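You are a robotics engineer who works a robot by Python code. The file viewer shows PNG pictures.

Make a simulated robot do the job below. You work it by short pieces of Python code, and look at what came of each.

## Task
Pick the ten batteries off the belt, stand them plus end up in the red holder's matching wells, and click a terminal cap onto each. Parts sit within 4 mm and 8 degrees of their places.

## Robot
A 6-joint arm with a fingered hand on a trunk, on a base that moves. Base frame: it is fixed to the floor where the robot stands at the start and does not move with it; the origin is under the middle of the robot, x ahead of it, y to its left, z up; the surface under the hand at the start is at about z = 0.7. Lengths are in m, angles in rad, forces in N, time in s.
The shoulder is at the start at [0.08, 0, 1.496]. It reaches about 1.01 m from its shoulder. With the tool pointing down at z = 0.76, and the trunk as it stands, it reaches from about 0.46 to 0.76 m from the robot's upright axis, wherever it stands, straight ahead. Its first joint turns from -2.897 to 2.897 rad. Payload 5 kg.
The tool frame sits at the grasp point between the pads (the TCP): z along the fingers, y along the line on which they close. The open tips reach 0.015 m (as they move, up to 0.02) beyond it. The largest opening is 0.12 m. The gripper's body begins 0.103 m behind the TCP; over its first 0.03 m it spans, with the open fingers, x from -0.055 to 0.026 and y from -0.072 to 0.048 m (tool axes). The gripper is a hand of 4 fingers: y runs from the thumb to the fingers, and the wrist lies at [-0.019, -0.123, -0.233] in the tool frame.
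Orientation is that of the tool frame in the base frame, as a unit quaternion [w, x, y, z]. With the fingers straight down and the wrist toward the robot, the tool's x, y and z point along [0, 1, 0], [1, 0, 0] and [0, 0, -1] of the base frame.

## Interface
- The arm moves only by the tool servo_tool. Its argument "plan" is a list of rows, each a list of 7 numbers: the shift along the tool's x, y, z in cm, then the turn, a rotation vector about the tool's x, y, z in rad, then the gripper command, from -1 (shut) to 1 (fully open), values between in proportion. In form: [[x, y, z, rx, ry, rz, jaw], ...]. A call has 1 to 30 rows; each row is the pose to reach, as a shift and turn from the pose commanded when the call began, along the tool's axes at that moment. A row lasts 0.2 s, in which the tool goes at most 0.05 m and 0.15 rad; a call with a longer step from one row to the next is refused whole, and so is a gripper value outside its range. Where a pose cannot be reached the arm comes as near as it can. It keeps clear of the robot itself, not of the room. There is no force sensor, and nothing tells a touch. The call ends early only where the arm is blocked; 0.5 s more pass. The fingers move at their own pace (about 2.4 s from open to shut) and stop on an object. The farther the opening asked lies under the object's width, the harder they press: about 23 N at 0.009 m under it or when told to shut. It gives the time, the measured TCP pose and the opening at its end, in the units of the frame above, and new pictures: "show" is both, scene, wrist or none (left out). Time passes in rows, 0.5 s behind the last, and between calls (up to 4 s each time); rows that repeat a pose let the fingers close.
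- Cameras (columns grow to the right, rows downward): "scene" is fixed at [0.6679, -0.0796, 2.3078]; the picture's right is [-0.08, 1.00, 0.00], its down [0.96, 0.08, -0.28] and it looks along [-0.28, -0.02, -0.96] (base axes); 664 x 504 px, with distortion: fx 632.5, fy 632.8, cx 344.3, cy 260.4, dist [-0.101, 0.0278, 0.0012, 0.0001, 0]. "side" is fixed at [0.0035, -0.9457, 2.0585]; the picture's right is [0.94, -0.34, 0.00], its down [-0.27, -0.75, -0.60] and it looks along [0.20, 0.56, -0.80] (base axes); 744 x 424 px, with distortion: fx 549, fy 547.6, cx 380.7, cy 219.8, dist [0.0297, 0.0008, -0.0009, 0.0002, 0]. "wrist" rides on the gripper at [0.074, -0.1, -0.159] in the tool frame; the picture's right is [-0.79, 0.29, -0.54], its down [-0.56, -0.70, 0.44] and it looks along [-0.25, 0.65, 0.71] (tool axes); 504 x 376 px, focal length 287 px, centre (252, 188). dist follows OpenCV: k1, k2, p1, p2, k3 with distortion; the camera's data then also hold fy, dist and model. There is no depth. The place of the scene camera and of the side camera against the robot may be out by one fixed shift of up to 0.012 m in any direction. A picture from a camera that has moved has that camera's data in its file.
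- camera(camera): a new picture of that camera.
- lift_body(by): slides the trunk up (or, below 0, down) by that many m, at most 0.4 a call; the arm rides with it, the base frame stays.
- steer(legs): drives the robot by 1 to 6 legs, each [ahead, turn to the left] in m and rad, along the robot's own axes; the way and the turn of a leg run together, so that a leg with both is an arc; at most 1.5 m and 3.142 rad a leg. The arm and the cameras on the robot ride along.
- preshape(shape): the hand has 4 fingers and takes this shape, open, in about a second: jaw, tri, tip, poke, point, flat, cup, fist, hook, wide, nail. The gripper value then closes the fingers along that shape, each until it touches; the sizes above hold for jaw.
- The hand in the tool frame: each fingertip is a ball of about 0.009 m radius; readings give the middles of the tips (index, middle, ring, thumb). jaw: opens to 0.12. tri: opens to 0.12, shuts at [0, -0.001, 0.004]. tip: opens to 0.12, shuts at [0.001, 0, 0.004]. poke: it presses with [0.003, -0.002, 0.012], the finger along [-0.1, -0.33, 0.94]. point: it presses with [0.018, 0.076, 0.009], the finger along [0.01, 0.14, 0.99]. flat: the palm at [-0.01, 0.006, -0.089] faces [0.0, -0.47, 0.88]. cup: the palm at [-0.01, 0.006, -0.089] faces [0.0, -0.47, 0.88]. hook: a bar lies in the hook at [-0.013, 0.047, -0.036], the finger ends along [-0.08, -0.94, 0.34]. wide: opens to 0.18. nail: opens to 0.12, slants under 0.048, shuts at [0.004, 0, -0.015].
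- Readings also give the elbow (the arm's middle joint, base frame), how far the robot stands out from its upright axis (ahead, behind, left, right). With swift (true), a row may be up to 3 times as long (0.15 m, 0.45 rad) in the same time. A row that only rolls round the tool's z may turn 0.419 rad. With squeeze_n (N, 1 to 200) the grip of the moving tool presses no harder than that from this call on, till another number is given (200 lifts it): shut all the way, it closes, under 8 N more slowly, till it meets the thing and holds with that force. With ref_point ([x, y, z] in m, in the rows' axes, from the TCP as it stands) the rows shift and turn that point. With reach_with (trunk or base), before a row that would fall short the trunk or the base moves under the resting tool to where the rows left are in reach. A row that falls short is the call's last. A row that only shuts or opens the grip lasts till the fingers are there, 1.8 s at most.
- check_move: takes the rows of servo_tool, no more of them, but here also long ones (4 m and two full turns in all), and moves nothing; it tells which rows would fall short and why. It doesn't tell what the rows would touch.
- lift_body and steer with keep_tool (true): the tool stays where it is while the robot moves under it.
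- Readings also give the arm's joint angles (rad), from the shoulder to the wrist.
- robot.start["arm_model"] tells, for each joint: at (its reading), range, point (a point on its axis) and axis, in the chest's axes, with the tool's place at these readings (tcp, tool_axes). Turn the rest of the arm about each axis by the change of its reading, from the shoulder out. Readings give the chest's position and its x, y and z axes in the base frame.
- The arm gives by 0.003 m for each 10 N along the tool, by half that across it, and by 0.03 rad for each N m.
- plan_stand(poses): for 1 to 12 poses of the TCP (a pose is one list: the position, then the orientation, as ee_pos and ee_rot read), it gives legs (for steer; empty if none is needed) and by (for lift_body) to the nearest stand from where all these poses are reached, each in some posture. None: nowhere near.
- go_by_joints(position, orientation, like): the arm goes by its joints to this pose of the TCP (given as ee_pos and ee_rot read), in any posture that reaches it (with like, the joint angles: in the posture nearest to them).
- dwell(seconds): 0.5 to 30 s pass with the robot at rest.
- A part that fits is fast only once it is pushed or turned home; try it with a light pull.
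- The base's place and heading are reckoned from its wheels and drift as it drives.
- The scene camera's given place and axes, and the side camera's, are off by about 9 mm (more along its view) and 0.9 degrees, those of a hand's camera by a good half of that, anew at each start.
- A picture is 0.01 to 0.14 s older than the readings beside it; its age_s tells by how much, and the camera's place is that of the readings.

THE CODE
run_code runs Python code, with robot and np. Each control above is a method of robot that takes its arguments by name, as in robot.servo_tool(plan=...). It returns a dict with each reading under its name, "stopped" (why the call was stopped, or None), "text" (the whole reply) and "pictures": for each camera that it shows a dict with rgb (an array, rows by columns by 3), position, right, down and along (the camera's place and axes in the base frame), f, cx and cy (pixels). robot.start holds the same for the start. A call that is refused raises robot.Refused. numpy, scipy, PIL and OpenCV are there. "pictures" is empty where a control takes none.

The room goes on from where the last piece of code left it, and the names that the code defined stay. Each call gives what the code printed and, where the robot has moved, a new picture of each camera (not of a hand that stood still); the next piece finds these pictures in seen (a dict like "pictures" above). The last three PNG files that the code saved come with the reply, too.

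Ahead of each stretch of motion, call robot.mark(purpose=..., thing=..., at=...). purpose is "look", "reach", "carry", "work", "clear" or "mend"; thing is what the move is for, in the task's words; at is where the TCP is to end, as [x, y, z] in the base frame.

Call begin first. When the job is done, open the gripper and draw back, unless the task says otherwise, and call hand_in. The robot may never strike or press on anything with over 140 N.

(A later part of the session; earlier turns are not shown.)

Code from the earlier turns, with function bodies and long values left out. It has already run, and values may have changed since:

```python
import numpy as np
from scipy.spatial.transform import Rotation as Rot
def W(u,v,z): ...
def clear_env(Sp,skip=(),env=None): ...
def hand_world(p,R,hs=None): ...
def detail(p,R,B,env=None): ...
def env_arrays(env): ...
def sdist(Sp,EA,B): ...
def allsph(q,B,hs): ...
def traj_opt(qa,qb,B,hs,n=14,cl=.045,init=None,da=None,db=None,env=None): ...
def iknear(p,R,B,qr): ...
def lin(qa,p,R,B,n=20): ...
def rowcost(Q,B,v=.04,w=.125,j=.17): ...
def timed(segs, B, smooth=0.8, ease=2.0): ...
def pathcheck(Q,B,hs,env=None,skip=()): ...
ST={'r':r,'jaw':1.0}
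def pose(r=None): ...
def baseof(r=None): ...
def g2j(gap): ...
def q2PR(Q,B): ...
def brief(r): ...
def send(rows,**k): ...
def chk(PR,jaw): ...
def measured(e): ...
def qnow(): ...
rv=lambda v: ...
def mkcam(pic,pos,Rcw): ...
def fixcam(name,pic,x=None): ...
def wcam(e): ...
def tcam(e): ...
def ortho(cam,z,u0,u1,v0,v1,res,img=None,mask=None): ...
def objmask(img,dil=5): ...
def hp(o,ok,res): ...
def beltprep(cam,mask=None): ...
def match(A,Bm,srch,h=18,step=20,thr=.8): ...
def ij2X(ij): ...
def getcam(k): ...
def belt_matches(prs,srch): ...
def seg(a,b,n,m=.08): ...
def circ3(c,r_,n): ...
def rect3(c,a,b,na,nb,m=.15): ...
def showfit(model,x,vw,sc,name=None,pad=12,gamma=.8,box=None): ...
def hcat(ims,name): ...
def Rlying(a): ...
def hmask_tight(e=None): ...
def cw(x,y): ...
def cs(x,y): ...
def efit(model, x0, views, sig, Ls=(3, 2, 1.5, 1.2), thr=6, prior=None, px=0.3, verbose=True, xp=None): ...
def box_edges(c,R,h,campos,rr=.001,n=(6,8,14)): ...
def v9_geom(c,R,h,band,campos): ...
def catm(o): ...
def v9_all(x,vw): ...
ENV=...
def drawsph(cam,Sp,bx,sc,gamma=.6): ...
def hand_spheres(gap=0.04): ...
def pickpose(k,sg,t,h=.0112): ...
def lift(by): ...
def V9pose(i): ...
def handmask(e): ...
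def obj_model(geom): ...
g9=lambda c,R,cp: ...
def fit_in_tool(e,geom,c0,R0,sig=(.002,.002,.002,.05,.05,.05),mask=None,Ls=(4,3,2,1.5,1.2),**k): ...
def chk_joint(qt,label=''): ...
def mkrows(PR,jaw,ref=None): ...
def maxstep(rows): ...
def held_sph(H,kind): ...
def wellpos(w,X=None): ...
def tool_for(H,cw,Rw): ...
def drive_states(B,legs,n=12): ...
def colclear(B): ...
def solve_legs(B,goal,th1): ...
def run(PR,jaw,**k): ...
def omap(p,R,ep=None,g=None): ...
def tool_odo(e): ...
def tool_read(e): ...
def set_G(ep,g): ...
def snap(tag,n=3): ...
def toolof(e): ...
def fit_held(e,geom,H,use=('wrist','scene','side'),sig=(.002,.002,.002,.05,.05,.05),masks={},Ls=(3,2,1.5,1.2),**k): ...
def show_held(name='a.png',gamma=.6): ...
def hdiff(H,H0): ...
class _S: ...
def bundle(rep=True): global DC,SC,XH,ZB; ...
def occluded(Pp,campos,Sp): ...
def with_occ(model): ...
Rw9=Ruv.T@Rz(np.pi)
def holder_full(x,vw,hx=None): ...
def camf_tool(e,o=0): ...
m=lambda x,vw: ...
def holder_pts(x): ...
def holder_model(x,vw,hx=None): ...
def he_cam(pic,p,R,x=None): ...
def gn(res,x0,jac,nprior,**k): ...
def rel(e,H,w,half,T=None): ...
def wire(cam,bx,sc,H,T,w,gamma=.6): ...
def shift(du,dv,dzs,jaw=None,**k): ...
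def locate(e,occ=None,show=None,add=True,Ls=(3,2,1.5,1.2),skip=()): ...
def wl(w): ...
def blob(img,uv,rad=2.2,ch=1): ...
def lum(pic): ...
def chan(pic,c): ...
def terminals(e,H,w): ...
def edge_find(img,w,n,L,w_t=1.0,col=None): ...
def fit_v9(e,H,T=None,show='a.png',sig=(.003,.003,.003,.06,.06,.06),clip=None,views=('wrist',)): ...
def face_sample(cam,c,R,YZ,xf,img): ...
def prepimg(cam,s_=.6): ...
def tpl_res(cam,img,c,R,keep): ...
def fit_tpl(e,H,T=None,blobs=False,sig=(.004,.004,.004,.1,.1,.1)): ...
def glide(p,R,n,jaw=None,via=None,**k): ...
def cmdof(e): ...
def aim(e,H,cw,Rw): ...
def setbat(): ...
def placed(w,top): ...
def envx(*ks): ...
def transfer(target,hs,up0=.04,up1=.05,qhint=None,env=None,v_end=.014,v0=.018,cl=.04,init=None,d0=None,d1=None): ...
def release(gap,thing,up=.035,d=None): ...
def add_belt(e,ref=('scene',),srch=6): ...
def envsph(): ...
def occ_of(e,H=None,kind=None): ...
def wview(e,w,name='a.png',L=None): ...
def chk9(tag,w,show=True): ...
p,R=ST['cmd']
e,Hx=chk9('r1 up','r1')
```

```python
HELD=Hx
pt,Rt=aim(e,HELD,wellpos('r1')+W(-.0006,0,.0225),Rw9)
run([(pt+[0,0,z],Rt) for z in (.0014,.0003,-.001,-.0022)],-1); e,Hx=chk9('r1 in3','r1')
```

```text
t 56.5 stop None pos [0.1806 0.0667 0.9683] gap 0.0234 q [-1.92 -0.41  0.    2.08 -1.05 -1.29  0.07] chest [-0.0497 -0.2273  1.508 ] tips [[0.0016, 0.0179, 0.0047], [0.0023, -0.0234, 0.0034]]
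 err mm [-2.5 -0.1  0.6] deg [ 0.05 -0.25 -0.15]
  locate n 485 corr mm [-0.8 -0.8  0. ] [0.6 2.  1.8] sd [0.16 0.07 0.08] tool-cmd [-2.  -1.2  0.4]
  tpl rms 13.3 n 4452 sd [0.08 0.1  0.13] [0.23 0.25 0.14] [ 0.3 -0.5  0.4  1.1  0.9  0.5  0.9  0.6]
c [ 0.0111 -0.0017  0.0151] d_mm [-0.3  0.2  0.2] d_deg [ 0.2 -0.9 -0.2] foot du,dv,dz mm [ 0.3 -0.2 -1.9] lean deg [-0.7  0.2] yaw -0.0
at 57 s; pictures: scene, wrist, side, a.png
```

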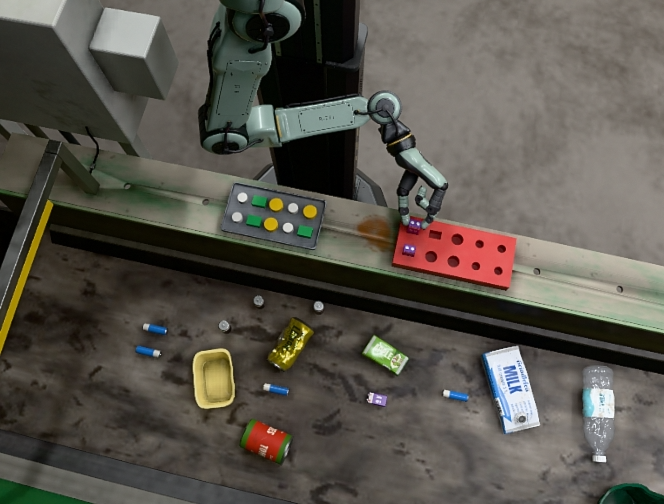

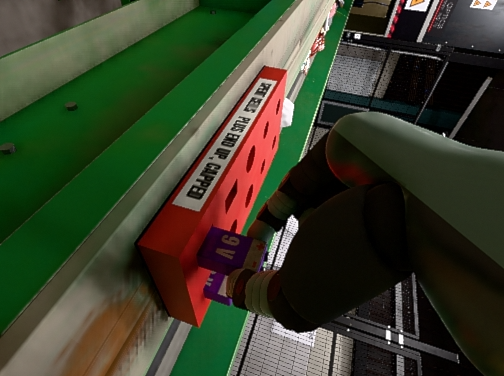

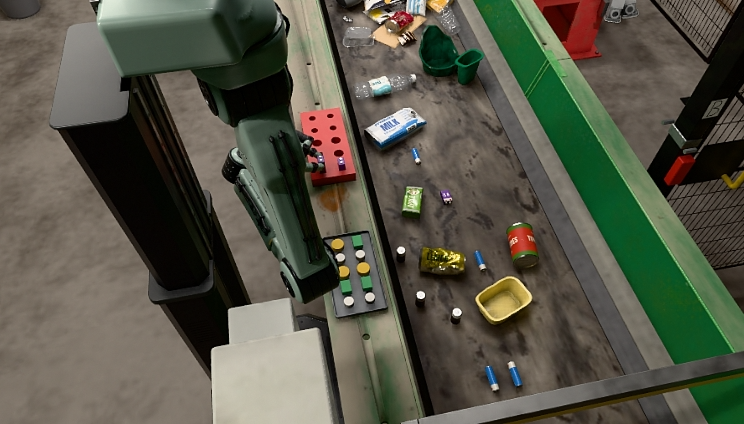

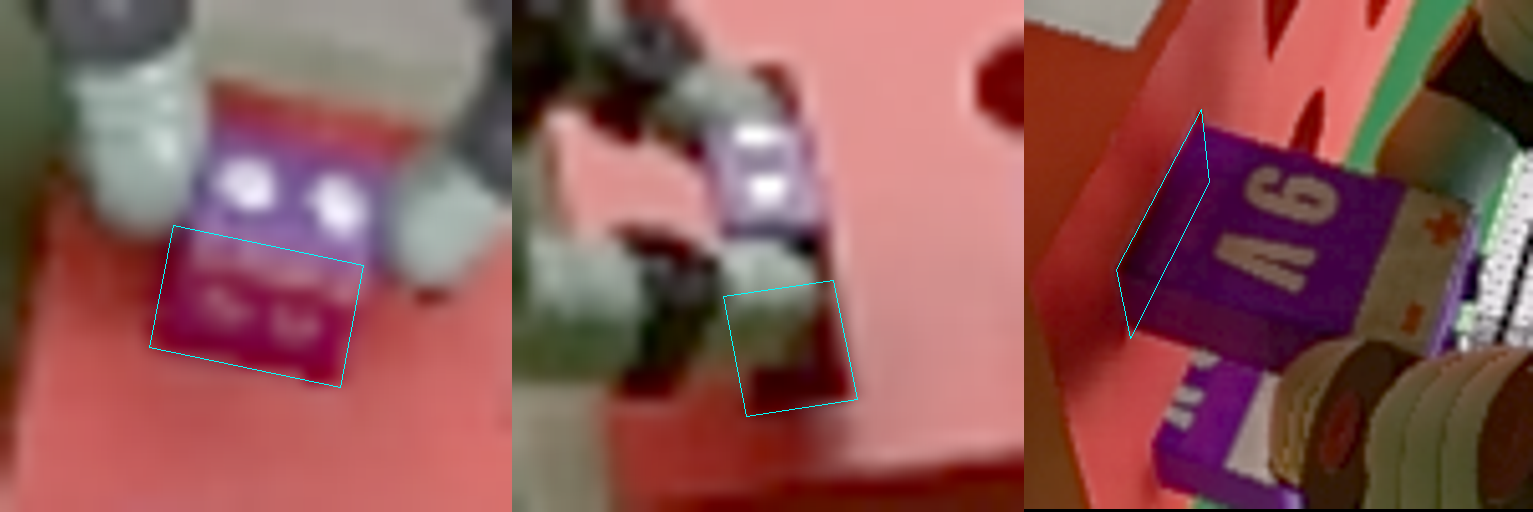

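```python
robot.mark(purpose='carry',thing='9 V battery',at=list(map(float,ST['cmd'][0]+[0,0,-.017])))
shift(0,0,[-.003,-.008,-.013,-.017]); e,Hx=chk9('r1 down','r1',False)
placed('r1',.958); 
release(.038,'9 V battery'); e=snap('r1 done'); wview(e,'r1','b.png')
OFFB=W(-.0015,-.0022,.0022)
pg,Rg=pickpose('V2',1,30,.0115); pg=pg-OFFB; print(detail(pg,Rg,ST['base'],envx('V2')))
robot.mark(purpose='reach',thing='9 V battery',at=list(map(float,pg)))
PR=transfer((pg,Rg),hand_spheres(.038),up0=.008,env=envx('V2'),v0=.03)
run(PR,g2j(.038)); e=snap('V2 at'); e['contact']=True
p,R=toolof(e); c,Ro=V9pose(1); Hp=dict(c=R.T@(c-p),R=R.T@Ro)
Hx=fit_tpl(e,Hp); print(hdiff(Hx,Hp)); print('tips in battery frame',(np.array(e['r']['fingertips'])[[0,3]]-Hx['c'])@Hx['R'])
```

```text
t 57.6 stop None pos [0.1821 0.0673 0.95  ] gap 0.0234 q [-1.92 -0.41  0.    2.03 -1.06 -1.26  0.11] chest [-0.0497 -0.2272  1.508 ] tips [[0.0016, 0.0179, 0.0047], [0.0023, -0.0234, 0.0034]]
 err mm [-1.   0.5 -0.7] deg [ 0.05 -0.25 -0.15]
  locate n 424 corr mm [-0.4  0.3  0.3] [0.7 0.6 1.5] sd [0.17 0.08 0.06] tool-cmd [-0.6  0.5 -0. ]
  tpl rms 66.1 n 4452 sd [0.04 0.06 0.09] [0.15 0.14 0.08] [-1.6  1.3 -3.1  0.7  1.7  2.   0.9  1.5]
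c [ 0.0119 -0.0025  0.0143] d_mm [ 0.4 -0.6 -0.6] d_deg [2.5 1.7 0.9] foot du,dv,dz mm [ -0.2   0.6 -19.5] lean deg [1.7 0.4] yaw -2.8
t 59.9 stop None pos [0.1811 0.0663 0.9853] gap 0.0381 q [-1.92 -0.41  0.    2.13 -1.04 -1.31  0.02] chest [-0.0498 -0.2274  1.508 ] tips [[0.0005, 0.0281, 0.0042], [-0.0006, -0.0295, 0.0031]]
 err mm [-2.  -0.5 -0.4] deg [ 0.11 -0.09  0.  ]
sc 0.71 z 1.51 q [-0.44  0.27  0.    0.72  0.51 -0.21  0.17] env 0.043 ledge/13 col 0.095
  q goal [-0.44  0.27  0.    0.72  0.51 -0.21  0.17] cost 0.27 rows 23 arm (0.043, 'ledge', 13, 22) hand (0.022, 'in_r1', 0, 0) col 0.029 jm 0.38 q4min 0.72 |q6|min 0.21
  mid-path rows 80 arm (0.053, 'tray', 12, 79) hand (0.026, 'in_r1', 0, 0) col 0.029 jm 0.37 q4min 1.05 |q6|min 0.42
t 64.7 stop None pos [0.5587 0.0056 0.716 ] gap 0.0387 q [-0.44  0.27  0.    0.71  0.54 -0.21  0.14] chest [-0.0514 -0.2291  1.5069] tips [[0.0005, 0.0281, 0.0042], [0.0018, -0.0294, 0.0029]]
 err mm [-1.7 -0.7  3.5] deg [-0.05 -0.15 -0.01]
  tpl rms 5.6 n 4452 sd [0.13 0.23 0.34] [0.29 0.33 0.21] 
c [ 0.0102 -0.0009  0.014 ] d_mm [ 0.  -0.2  0.5] d_deg [-0.   0.3  0.1]
tips in battery frame [[ 0.0039 -0.029   0.0132]
 [ 0.0054  0.0285  0.0129]]
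at 65 s; pictures: scene, wrist, side, b.png
```

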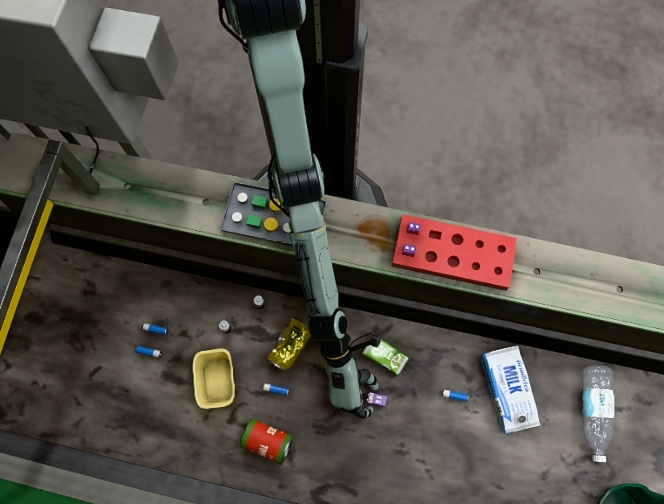

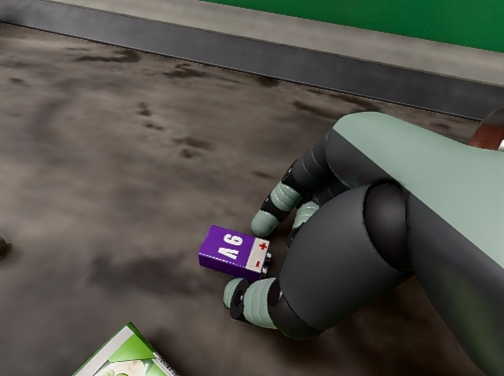

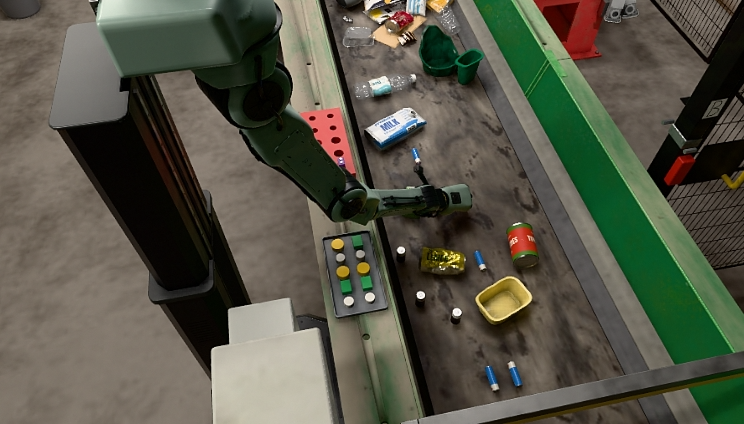

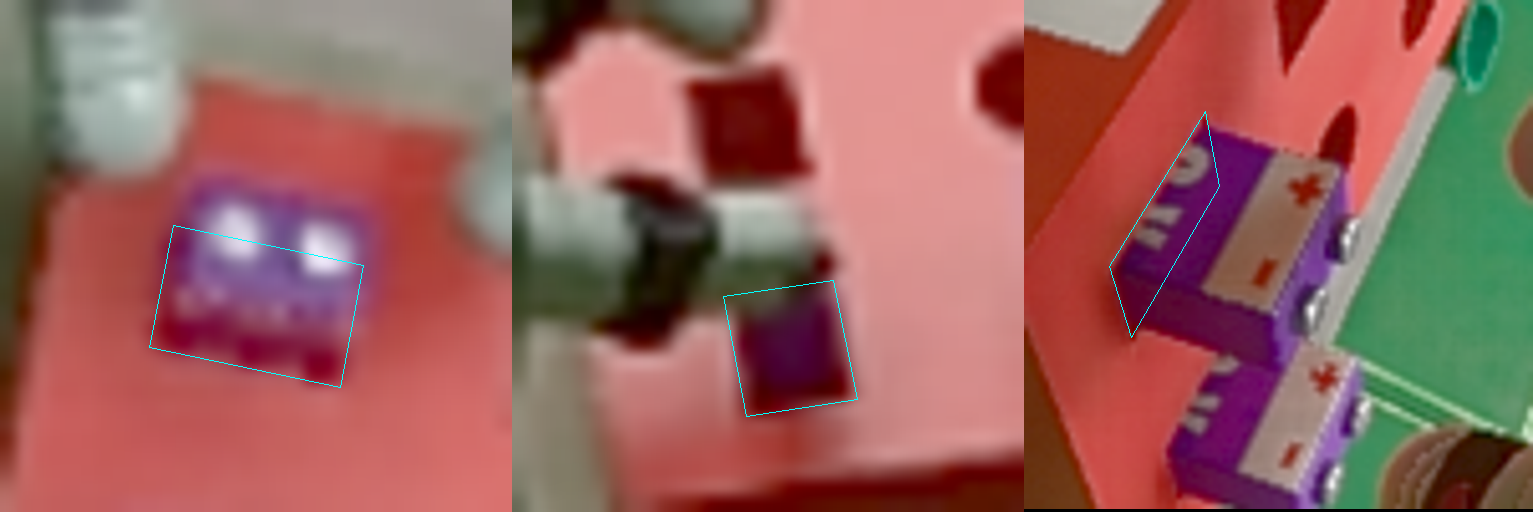

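```python
p,R=ST['cmd']; run([(p+[0,0,.0008],R),(p+[0,0,.0008],R),(p+[0,0,.0008],R)],[ST['jaw'],-1,-1],squeeze_n=200); e=snap('V2 shut'); e['contact']=True
HELD=fit_tpl(e,dict(c=Hx['c']+[0,-.002,0],R=Hx['R'])); print(hdiff(HELD,Hx)); tipb=(np.array(e['r']['fingertips'])[[0,3]]-HELD['c'])@HELD['R']; print('tips in battery frame',tipb)
assert abs(tipb[:,0]).max()<.007 and tipb[:,2].max()<.019
ENV.pop('V2',None)
OFFH=W(-.0012,-.0005,-.0003)
pt,Rt=tool_for(HELD,wellpos('r3')+[0,0,.0225+.005],Rw9); pt=pt-OFFH
print(detail(pt,Rt,ST['base']),clear_env(hand_world(pt-[0,0,.023],Rt,hand_spheres(.032))))
hs=np.r_[hand_spheres(.026),held_sph(HELD,'V')]
PR=transfer((pt,Rt),hs,up0=.04,up1=.045,v0=.015)
robot.mark(purpose='carry',thing='9 V battery',at=list(map(float,pt-[0,0,.024])))
run(PR,-1); e=snap('r3 hover',5); locate(e,occ_of(e,HELD,'V'))
Hx=fit_tpl(e,HELD); print(hdiff(Hx,HELD),rel(e,Hx,'r3',.0225)); terminals(e,Hx,'r3')
Hx=fit_tpl(e,Hx,blobs=True); print(hdiff(Hx,HELD),rel(e,Hx,'r3',.0225)); wview(e,'r3')
```

```text
t 65.9 stop None pos [0.5603 0.0044 0.7163] gap 0.0226 q [-0.43  0.27  0.    0.72  0.52 -0.22  0.14] chest [-0.0501 -0.2271  1.5074] tips [[0.0007, 0.0194, 0.0048], [0.0024, -0.024, 0.004]]
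 err mm [-0.1 -1.9  3. ] deg [-0.05 -0.15 -0.01]
  tpl rms 5.6 n 4452 sd [0.13 0.23 0.34] [0.3  0.34 0.21] 
c [ 0.0111 -0.0019  0.0145] d_mm [ 0.9 -1.   0.5] d_deg [-0.4 -0.1  0.2]
tips in battery frame [[ 0.0032 -0.0214  0.0137]
 [ 0.0048  0.022   0.013 ]]
sc 1.18 z 1.51 q [-1.89 -0.29  0.    1.98 -1.09 -1.27  0.04] env 0.113 cbox/7 col 0.037 (0.0013837814704514267, 'in_r1', 3)
  q goal [-1.89 -0.29  0.    1.98 -1.09 -1.27  0.04] cost 0.27 rows 25 arm (0.044, 'tray', 12, 0) hand (0.003, 'holder', 54, 24) col 0.036 jm 0.45 q4min 0.75 |q6|min 0.23
  mid-path rows 80 arm (0.05, 'tray', 12, 0) hand (0.036, 'in_r1', 57, 79) col 0.036 jm 0.44 q4min 1.00 |q6|min 0.39
t 71.3 stop None pos [0.1868 0.1178 0.9749] gap 0.0179 q [-1.89 -0.28  0.    1.98 -1.09 -1.28  0.04] chest [-0.0498 -0.2268  1.5074] tips [[0.0017, 0.0182, 0.0045], [0.0039, -0.0218, 0.0038]]
 err mm [-1.9  0.1  0.1] deg [-0.03 -0.1  -0.35]
  locate n 401 corr mm [-1.   0.2 -0.1] [1.7 0.8 4. ] sd [0.17 0.06 0.07] tool-cmd [-2.  -0.2 -0.2]
  tpl rms 9.8 n 4447 sd [0.14 0.25 0.39] [0.24 0.27 0.19] 
c [ 0.0111 -0.0008  0.0162] d_mm [0.  1.1 1.7] d_deg [ 2.7 -3.5  5.3] foot du,dv,dz mm [2.1 2.5 4.3] lean deg [-3.7 -3. ] yaw -5.2
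  terminals model [[-0.4, 6.4, 52.5], [-1.6, -6.4, 51.7]] scene [[-2.1, 5.5, 52.5], [-2.7, -7.2, 52.5]] side [[-1.8, 7.0, 52.5], [-2.6, -6.8, 52.5]]
  tpl rms 10.0 n 4452 sd [0.07 0.09 0.12] [0.2  0.2  0.13] [ 0.6  1.5  0.2  0.2  0.6  1.7 -0.4  1.4]
c [ 0.0115 -0.0015  0.0152] d_mm [0.3 0.4 0.7] d_deg [ 2.9 -4.   5.6] foot du,dv,dz mm [1.3 2.  4.5] lean deg [-4.3 -3.2] yaw -5.6
at 71 s; pictures: scene, wrist, side, a.png
```

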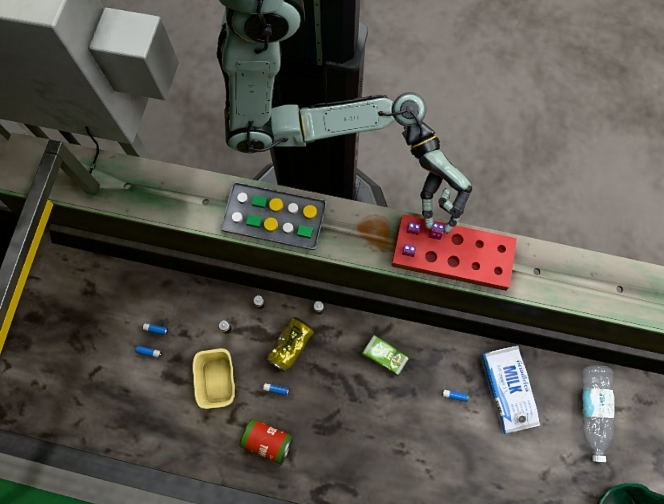

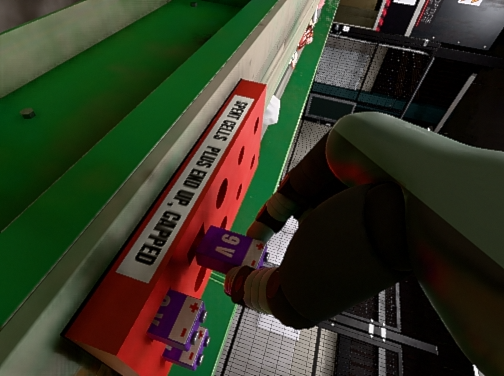

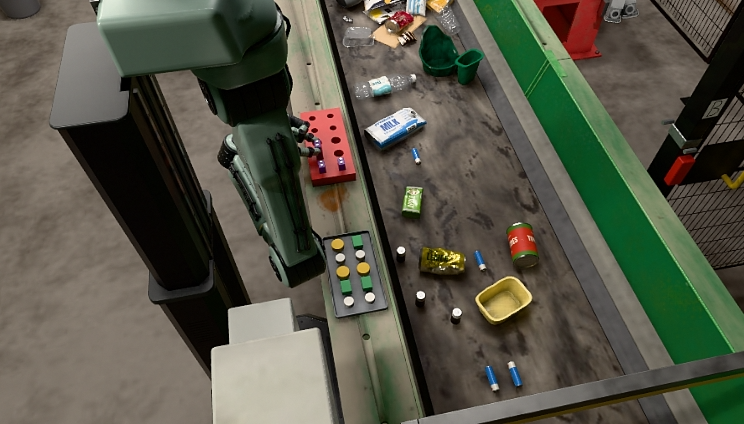

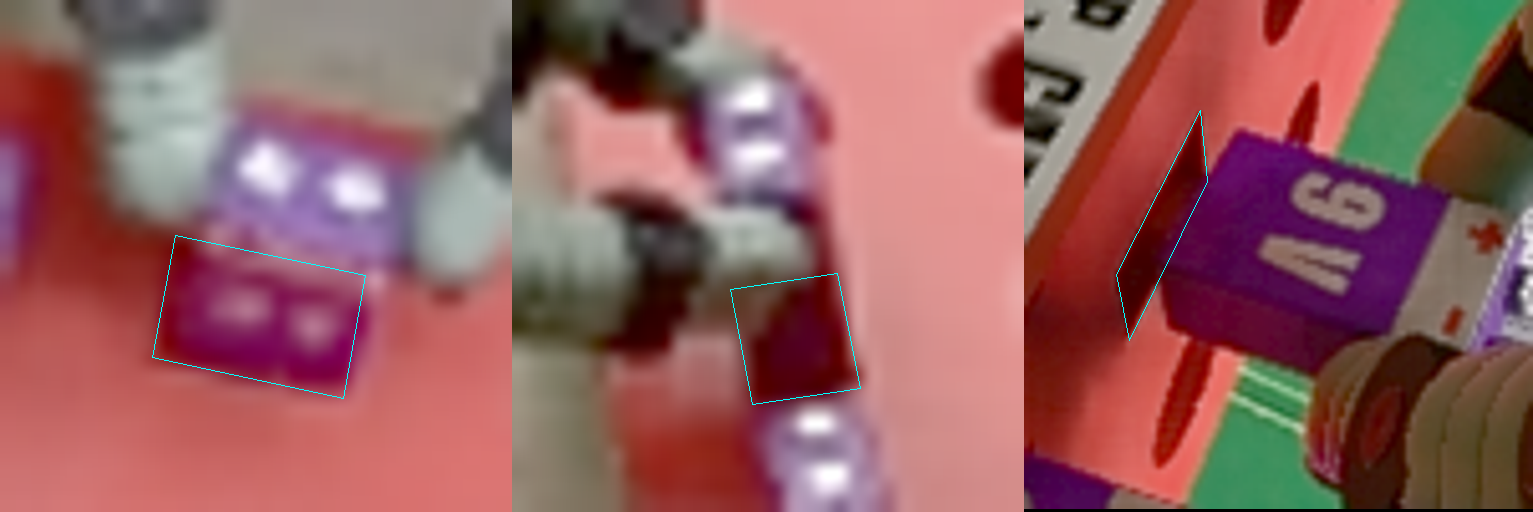

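```python
HELD=Hx
pt,Rt=aim(e,HELD,wellpos('r3')+W(0,0,.0225+.0018),Rw9); print(detail(pt,Rt,ST['base']),clear_env(hand_world(pt-[0,0,.019],Rt,hand_spheres(.032))))
run(glide(pt+[0,0,.004],Rt,2)+[(pt+[0,0,.0015],Rt),(pt,Rt)],-1); e,Hx=chk9('r3 hover2','r3')
```

```text
sc 1.51 z 1.51 q [-1.81 -0.32  0.    2.07 -0.92 -1.18 -0.12] env 0.099 cbox/7 col 0.050 (-0.0012220026424439295, 'in_r1', 3)
t 72.4 stop None pos [0.1892 0.1167 0.9718] gap 0.0183 q [-1.81 -0.32  0.    2.06 -0.92 -1.18 -0.12] chest [-0.0498 -0.2269  1.5074] tips [[0.0009, 0.0171, 0.0045], [0.0029, -0.0239, 0.0036]]
 err mm [-0.9 -0.5 -0.7] deg [-0.21 -0.21 -0.16]
  locate n 406 corr mm [-1.3 -0.7 -0.2] [2.1 0.6 2.3] sd [0.12 0.04 0.07] tool-cmd [-1.4 -1.4 -0.8]
  tpl rms 10.3 n 4452 sd [0.07 0.09 0.13] [0.21 0.22 0.13] [ 0.4  0.5 -0.2 -1.2  1.7  0.3  1.4  1.6]
c [ 0.0108 -0.002   0.0156] d_mm [-0.7 -0.6  0.4] d_deg [-0.9 -0.5 -2.4] foot du,dv,dz mm [ 1.6 -2.3  1.6] lean deg [-0.7  1.5] yaw 2.3
at 72 s; pictures: scene, wrist, side, a.png
```

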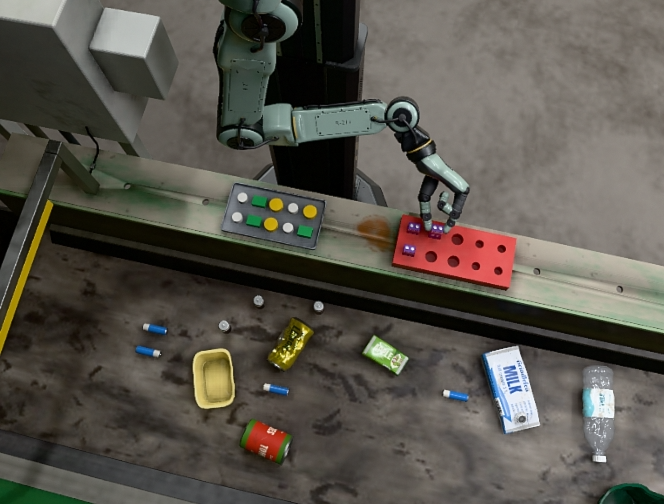

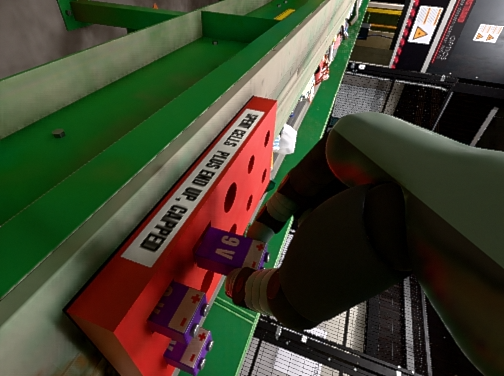

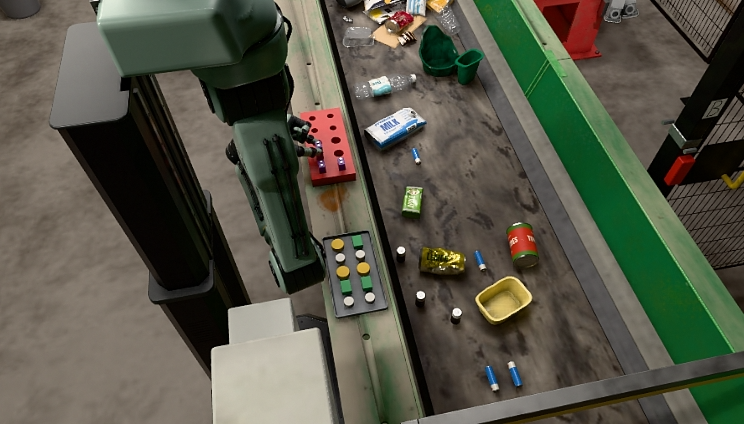

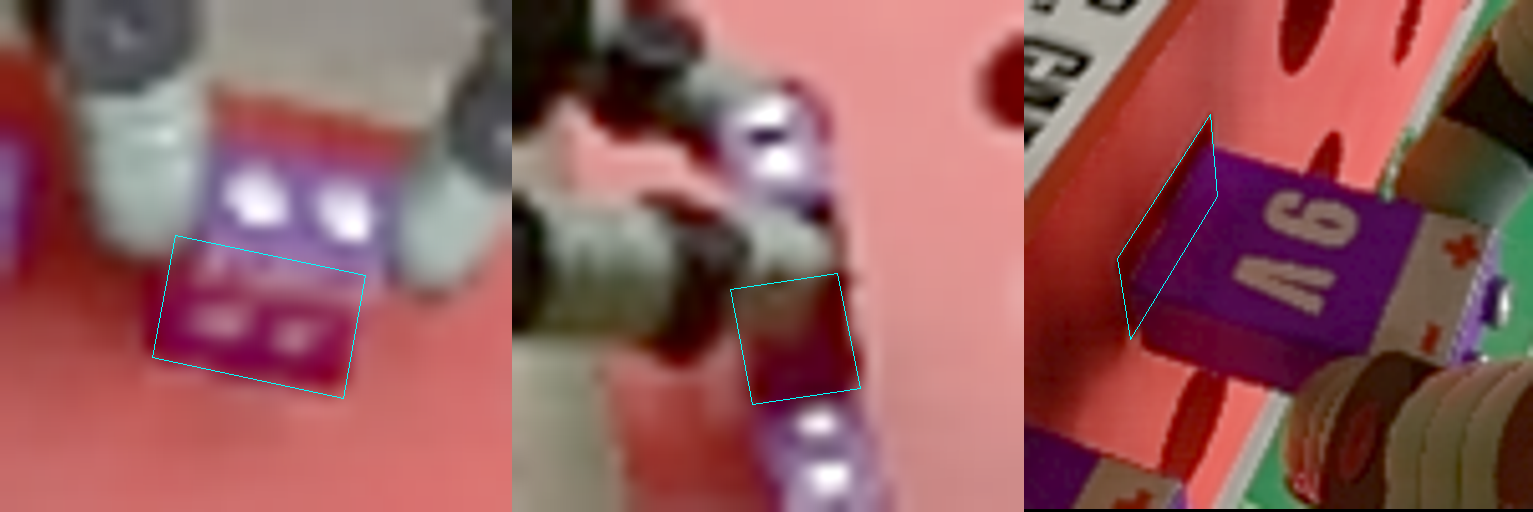

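```python
Hm=dict(c=(Hx['c']*2+HELD['c'])/3,R=Rot.from_matrix([Hx['R'],Hx['R'],HELD['R']]).mean().as_matrix()); HELD=Hm
pt,Rt=aim(e,HELD,wellpos('r3')+W(0,0,.0225+.002),Rw9)
run(glide(pt+[0,0,.0015],Rt,2)+[(pt,Rt)],-1,squeeze_n=7); e,Hx=chk9('r3 hover3','r3')
```

```text
t 73.5 stop None pos [0.188  0.1189 0.9735] gap 0.0190 q [-1.82 -0.31  0.    2.05 -0.94 -1.2  -0.08] chest [-0.0498 -0.2269  1.5074] tips [[0.0021, 0.0178, 0.0059], [0.0018, -0.0226, 0.0037]]
 err mm [-1.4  0.2  0.3] deg [-0.16 -0.1  -0.3 ]
  locate n 409 corr mm [-0.8 -0.3 -0.4] [ 1.9 -0.5  3.1] sd [0.13 0.04 0.07] tool-cmd [-1.5 -0.7 -0.1]
  tpl rms 11.1 n 4452 sd [0.07 0.09 0.13] [0.22 0.22 0.13] [-0.2 -0.5 -0.9  0.7  1.   0.2  0.7  2.1]
c [ 0.0106 -0.0024  0.0156] d_mm [-0.4 -0.6  0.2] d_deg [ 1.4  0.2 -2.4] foot du,dv,dz mm [ 0.3 -0.9  3.1] lean deg [0.1 2.7] yaw 0.2
at 73 s; pictures: scene, wrist, side, a.png
```

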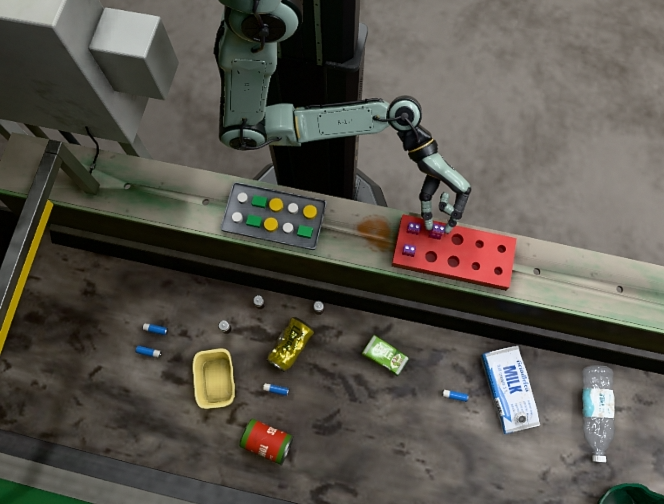

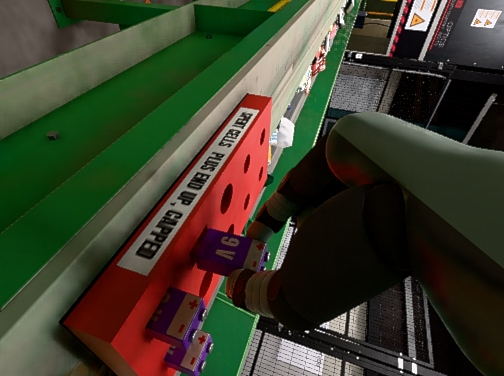

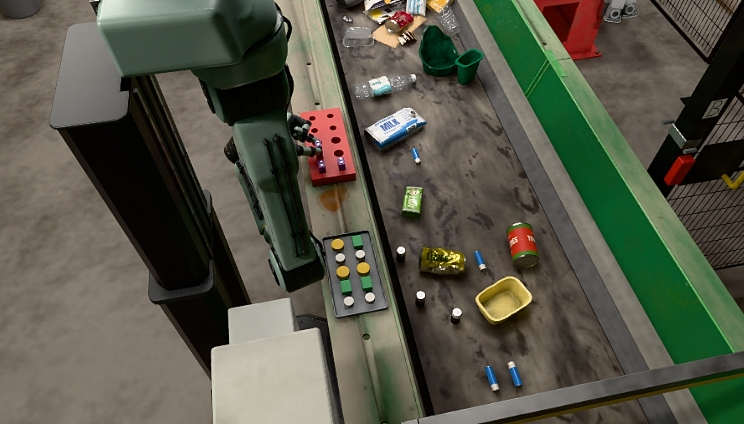

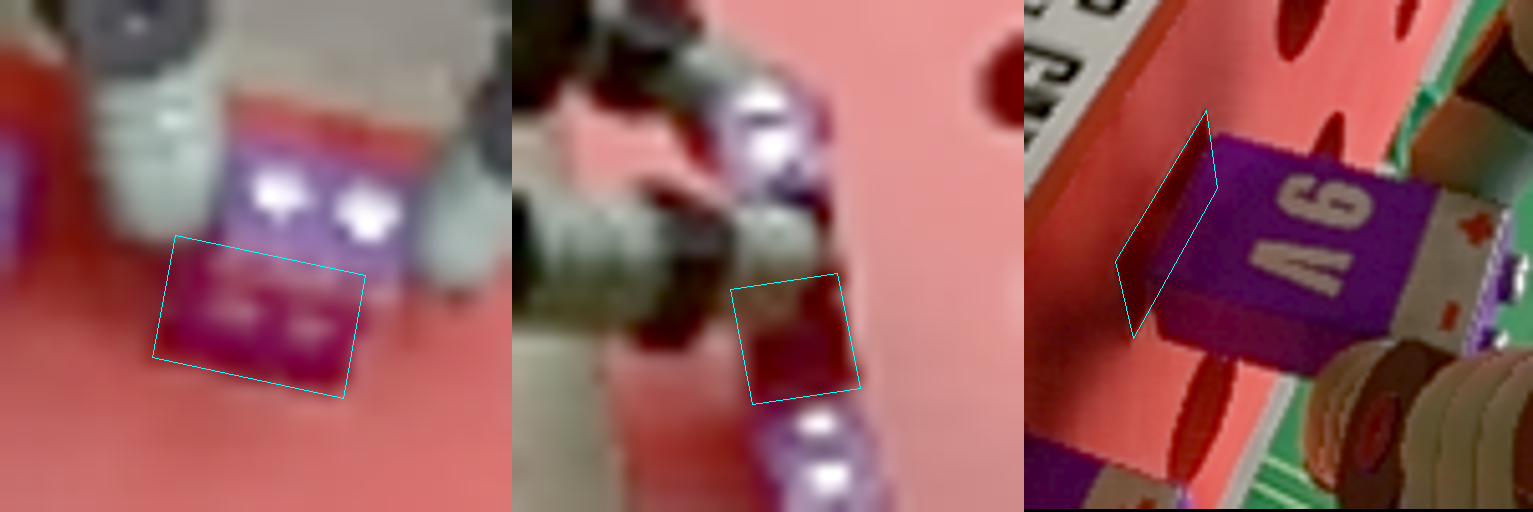

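```python
HELD=Hx
pt,Rt=aim(e,HELD,wellpos('r3')+W(0,0,.0225+.0013),Rw9)
run(glide(pt+[0,0,.001],Rt,2)+[(pt,Rt)],-1); e,Hx=chk9('r3 hover4','r3')
```

```text
t 74.5 stop None pos [0.1861 0.1189 0.9719] gap 0.0216 q [-1.83 -0.33  0.    2.04 -0.98 -1.17 -0.01] chest [-0.0498 -0.2268  1.5074] tips [[0.0005, 0.0176, 0.0047], [0.0018, -0.0226, 0.0037]]
 err mm [-2.9  1.2  0.4] deg [ 0.01 -0.02 -0.09]
  locate n 395 corr mm [-0.6 -0.3 -0.3] [1.3 0.  4.3] sd [0.14 0.05 0.07] tool-cmd [-1.8 -0.5 -0.1]
  tpl rms 10.7 n 4452 sd [0.07 0.1  0.13] [0.23 0.23 0.14] [-0.4  0.9  0.1  0.6  0.   0.6  0.   2.1]
c [ 0.0105 -0.002   0.0152] d_mm [-0.1  0.4 -0.5] d_deg [-2.  -0.1  0.2] foot du,dv,dz mm [-0.7  1.1  1.6] lean deg [ 0.1 -1.4] yaw 1.7
at 75 s; pictures: scene, wrist, side, a.png
```

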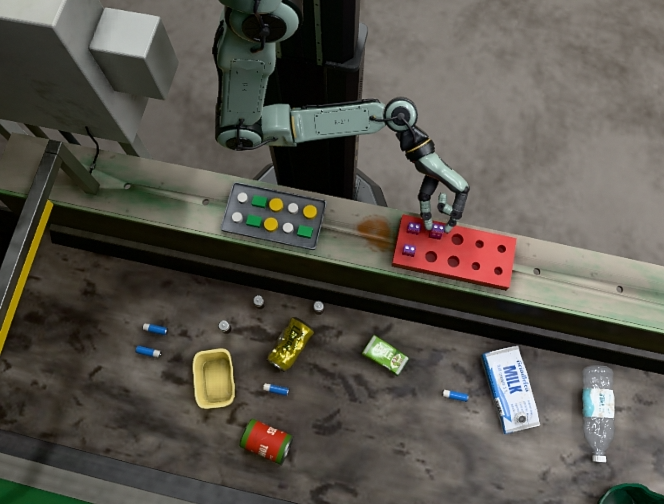

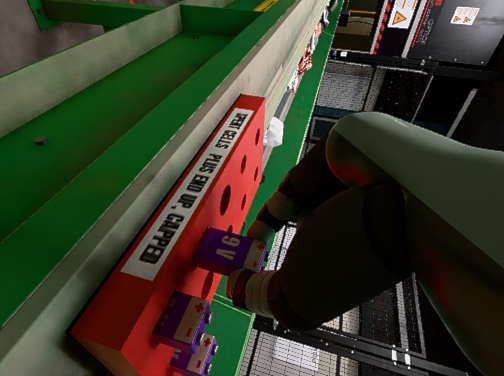

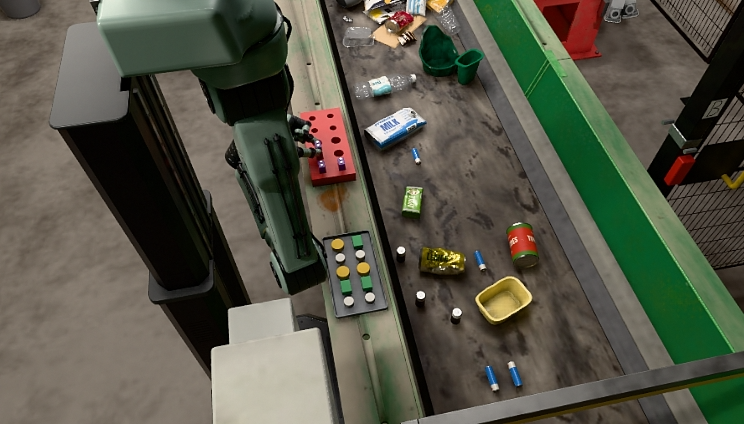

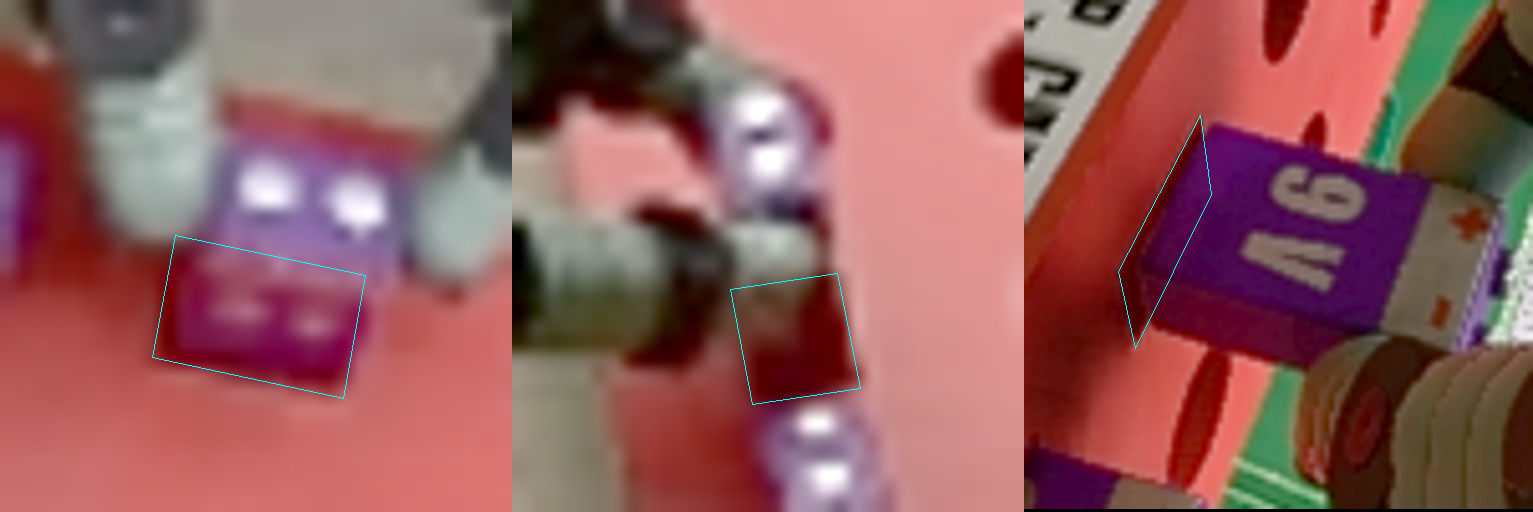

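```python
HELD=Hx
pt,Rt=aim(e,HELD,wellpos('r3')+W(0,0,.0225+.0016),Rw9)
run(glide(pt+[0,0,.001],Rt,2)+[(pt+[0,0,.0004],Rt),(pt,Rt)],g2j(.021),squeeze_n=200); e,Hx=chk9('r3 hover5','r3')
```

```text
t 75.8 stop None pos [0.1884 0.1175 0.9712] gap 0.0229 q [-1.83 -0.31  0.    2.03 -0.98 -1.21 -0.02] chest [-0.0498 -0.2267  1.5074] tips [[0.0014, 0.0189, 0.005], [0.002, -0.024, 0.0038]]
 err mm [-1.3 -0.2 -0.3] deg [-0.2  -0.27  0.15]
  locate n 401 corr mm [-1.1  0.1 -0.7] [1.7 1.  3.8] sd [0.13 0.04 0.07] tool-cmd [-1.5 -0.3 -0.4]
  tpl rms 10.1 n 4452 sd [0.07 0.1  0.13] [0.23 0.23 0.14] [-0.7  0.8  0.2  0.3  0.5  0.4 -0.1  1.2]
c [ 0.0108 -0.0023  0.015 ] d_mm [ 0.3 -0.2 -0.2] d_deg [ 0.   1.7 -0.3] foot du,dv,dz mm [-0.5 -0.2  1.1] lean deg [1.5 0.4] yaw 0.3
at 76 s; pictures: scene, wrist, side, a.png
```

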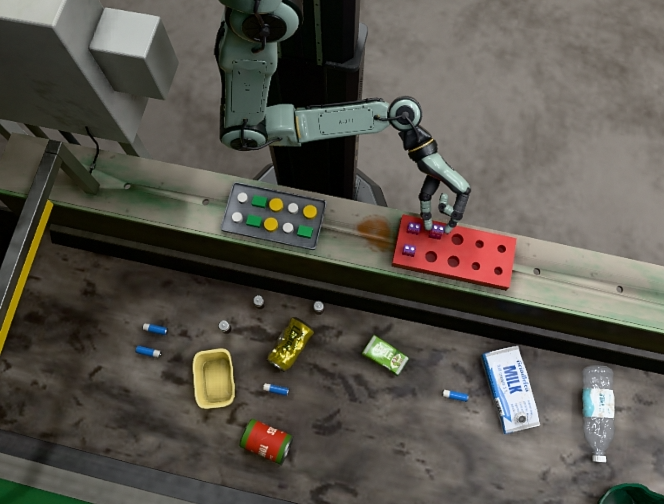

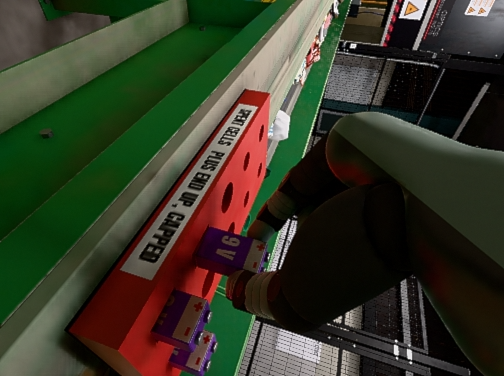

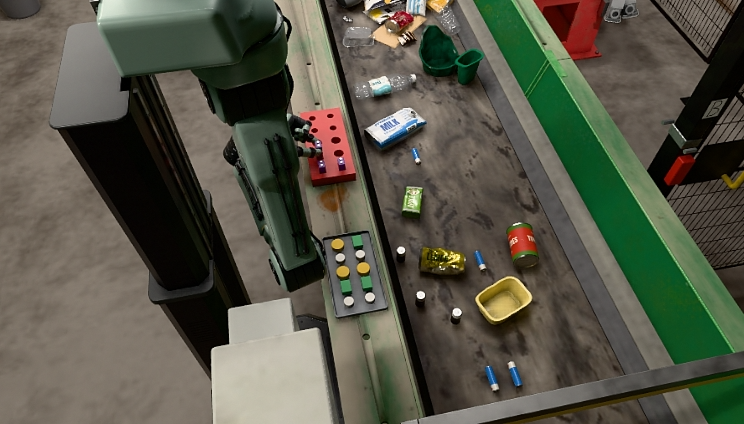

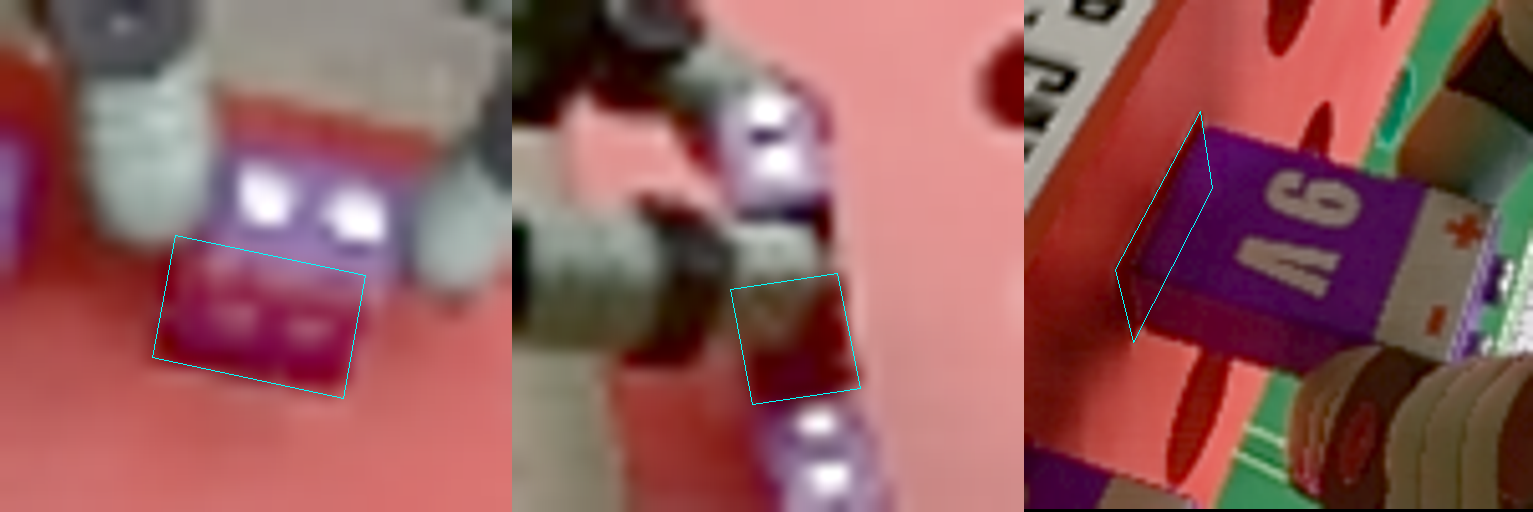

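```python
HELD=Hx
shift(.0002,.0002,[-.0007,-.002,-.0036]); e,Hx=chk9('r3 in','r3')
```

```text
t 76.9 stop None pos [0.1876 0.1178 0.9685] gap 0.0213 q [-1.83 -0.31  0.    2.02 -0.98 -1.2  -0.02] chest [-0.0499 -0.2269  1.5074] tips [[0.0014, 0.0189, 0.005], [0.0003, -0.0225, 0.0036]]
 err mm [-2.3 -0.   0.6] deg [-0.2  -0.27  0.15]
  locate n 394 corr mm [-1.  -0.2  0. ] [2.8 0.6 3.2] sd [0.14 0.05 0.07] tool-cmd [-1.9 -0.4  0.2]
  tpl rms 11.8 n 4452 sd [0.08 0.1  0.13] [0.24 0.25 0.15] [ 0.2 -0.4 -1.1  0.1  0.1 -0.3  1.5  0.6]
c [ 0.0096 -0.0026  0.0153] d_mm [-1.3 -0.3  0.3] d_deg [ 0.6 -0.5 -3.9] foot du,dv,dz mm [ 0.6 -1.8 -0.9] lean deg [0.7 3.9] yaw 2.0
at 77 s; pictures: scene, wrist, side, a.png
```

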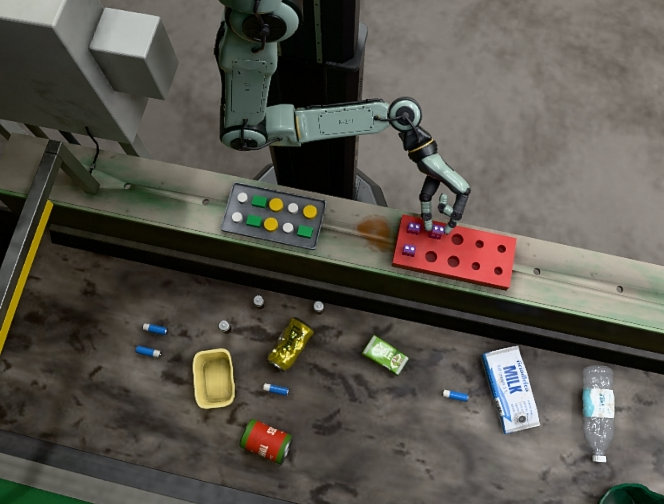

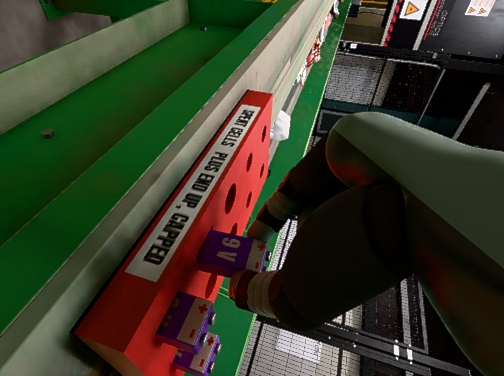

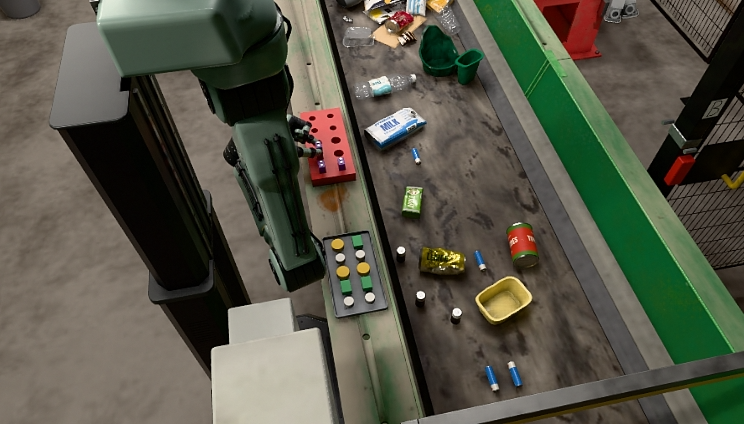

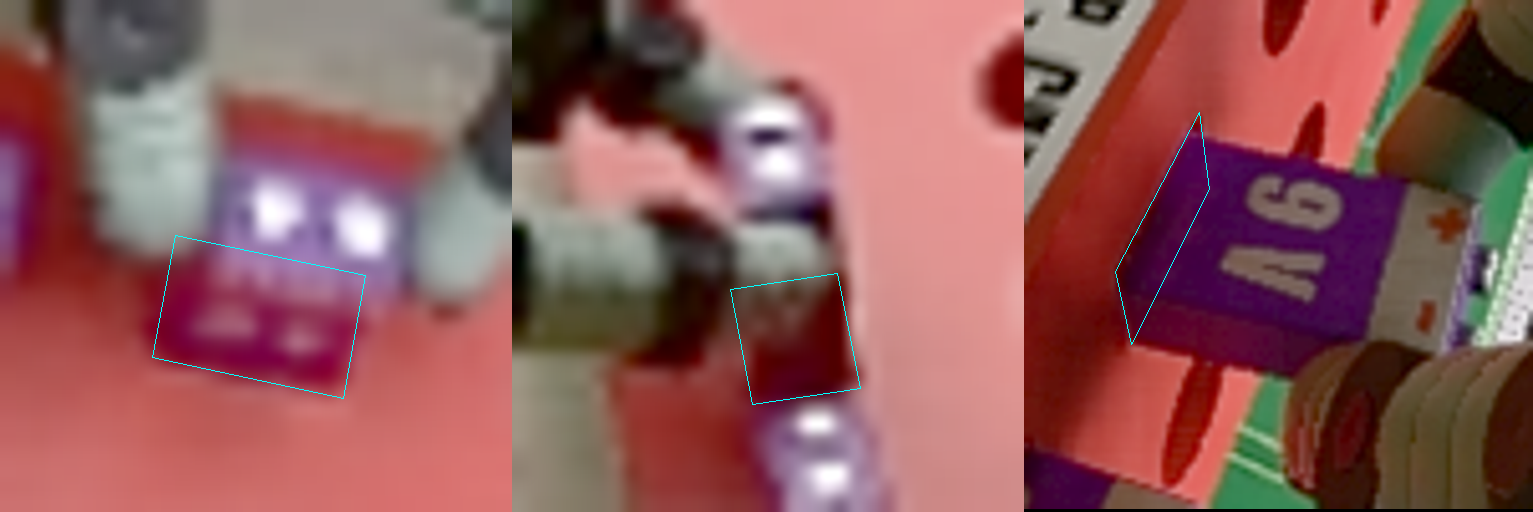

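```python
p,R=ST['cmd']; run([(p+W(-.0003,.001,.0002),R),(p+W(-.0005,.0022,.0002),R),(p+W(-.0005,.0024,-.0006),R),(p+W(-.0005,.002,-.0015),R)],ST['jaw']); e,Hx=chk9('r3 in2','r3')
```

```text
t 78.2 stop None pos [0.1885 0.1192 0.9652] gap 0.0228 q [-1.83 -0.3   0.    2.01 -0.98 -1.2  -0.01] chest [-0.0498 -0.2268  1.5074] tips [[0.0014, 0.0189, 0.005], [0.0022, -0.0231, 0.0025]]
 err mm [-1.2 -0.7 -1.2] deg [-0.2  -0.27  0.15]
  locate n 392 corr mm [-0.8 -0.1  0.3] [ 2.1 -0.1  3.5] sd [0.14 0.05 0.07] tool-cmd [-1.4 -1.1 -0.2]
  tpl rms 13.2 n 4452 sd [0.07 0.1  0.13] [0.22 0.23 0.14] [ 0.4 -0.3  0.9  0.8  0.2 -0.3 -0.2  1.6]
c [ 0.0103 -0.0021  0.0148] d_mm [-0.5  0.2 -0.1] d_deg [ 1.5 -0.9 -1.4] foot du,dv,dz mm [-0.2  0.6 -3.2] lean deg [0.5 2.3] yaw -0.2
at 78 s; pictures: scene, wrist, side, a.png
```

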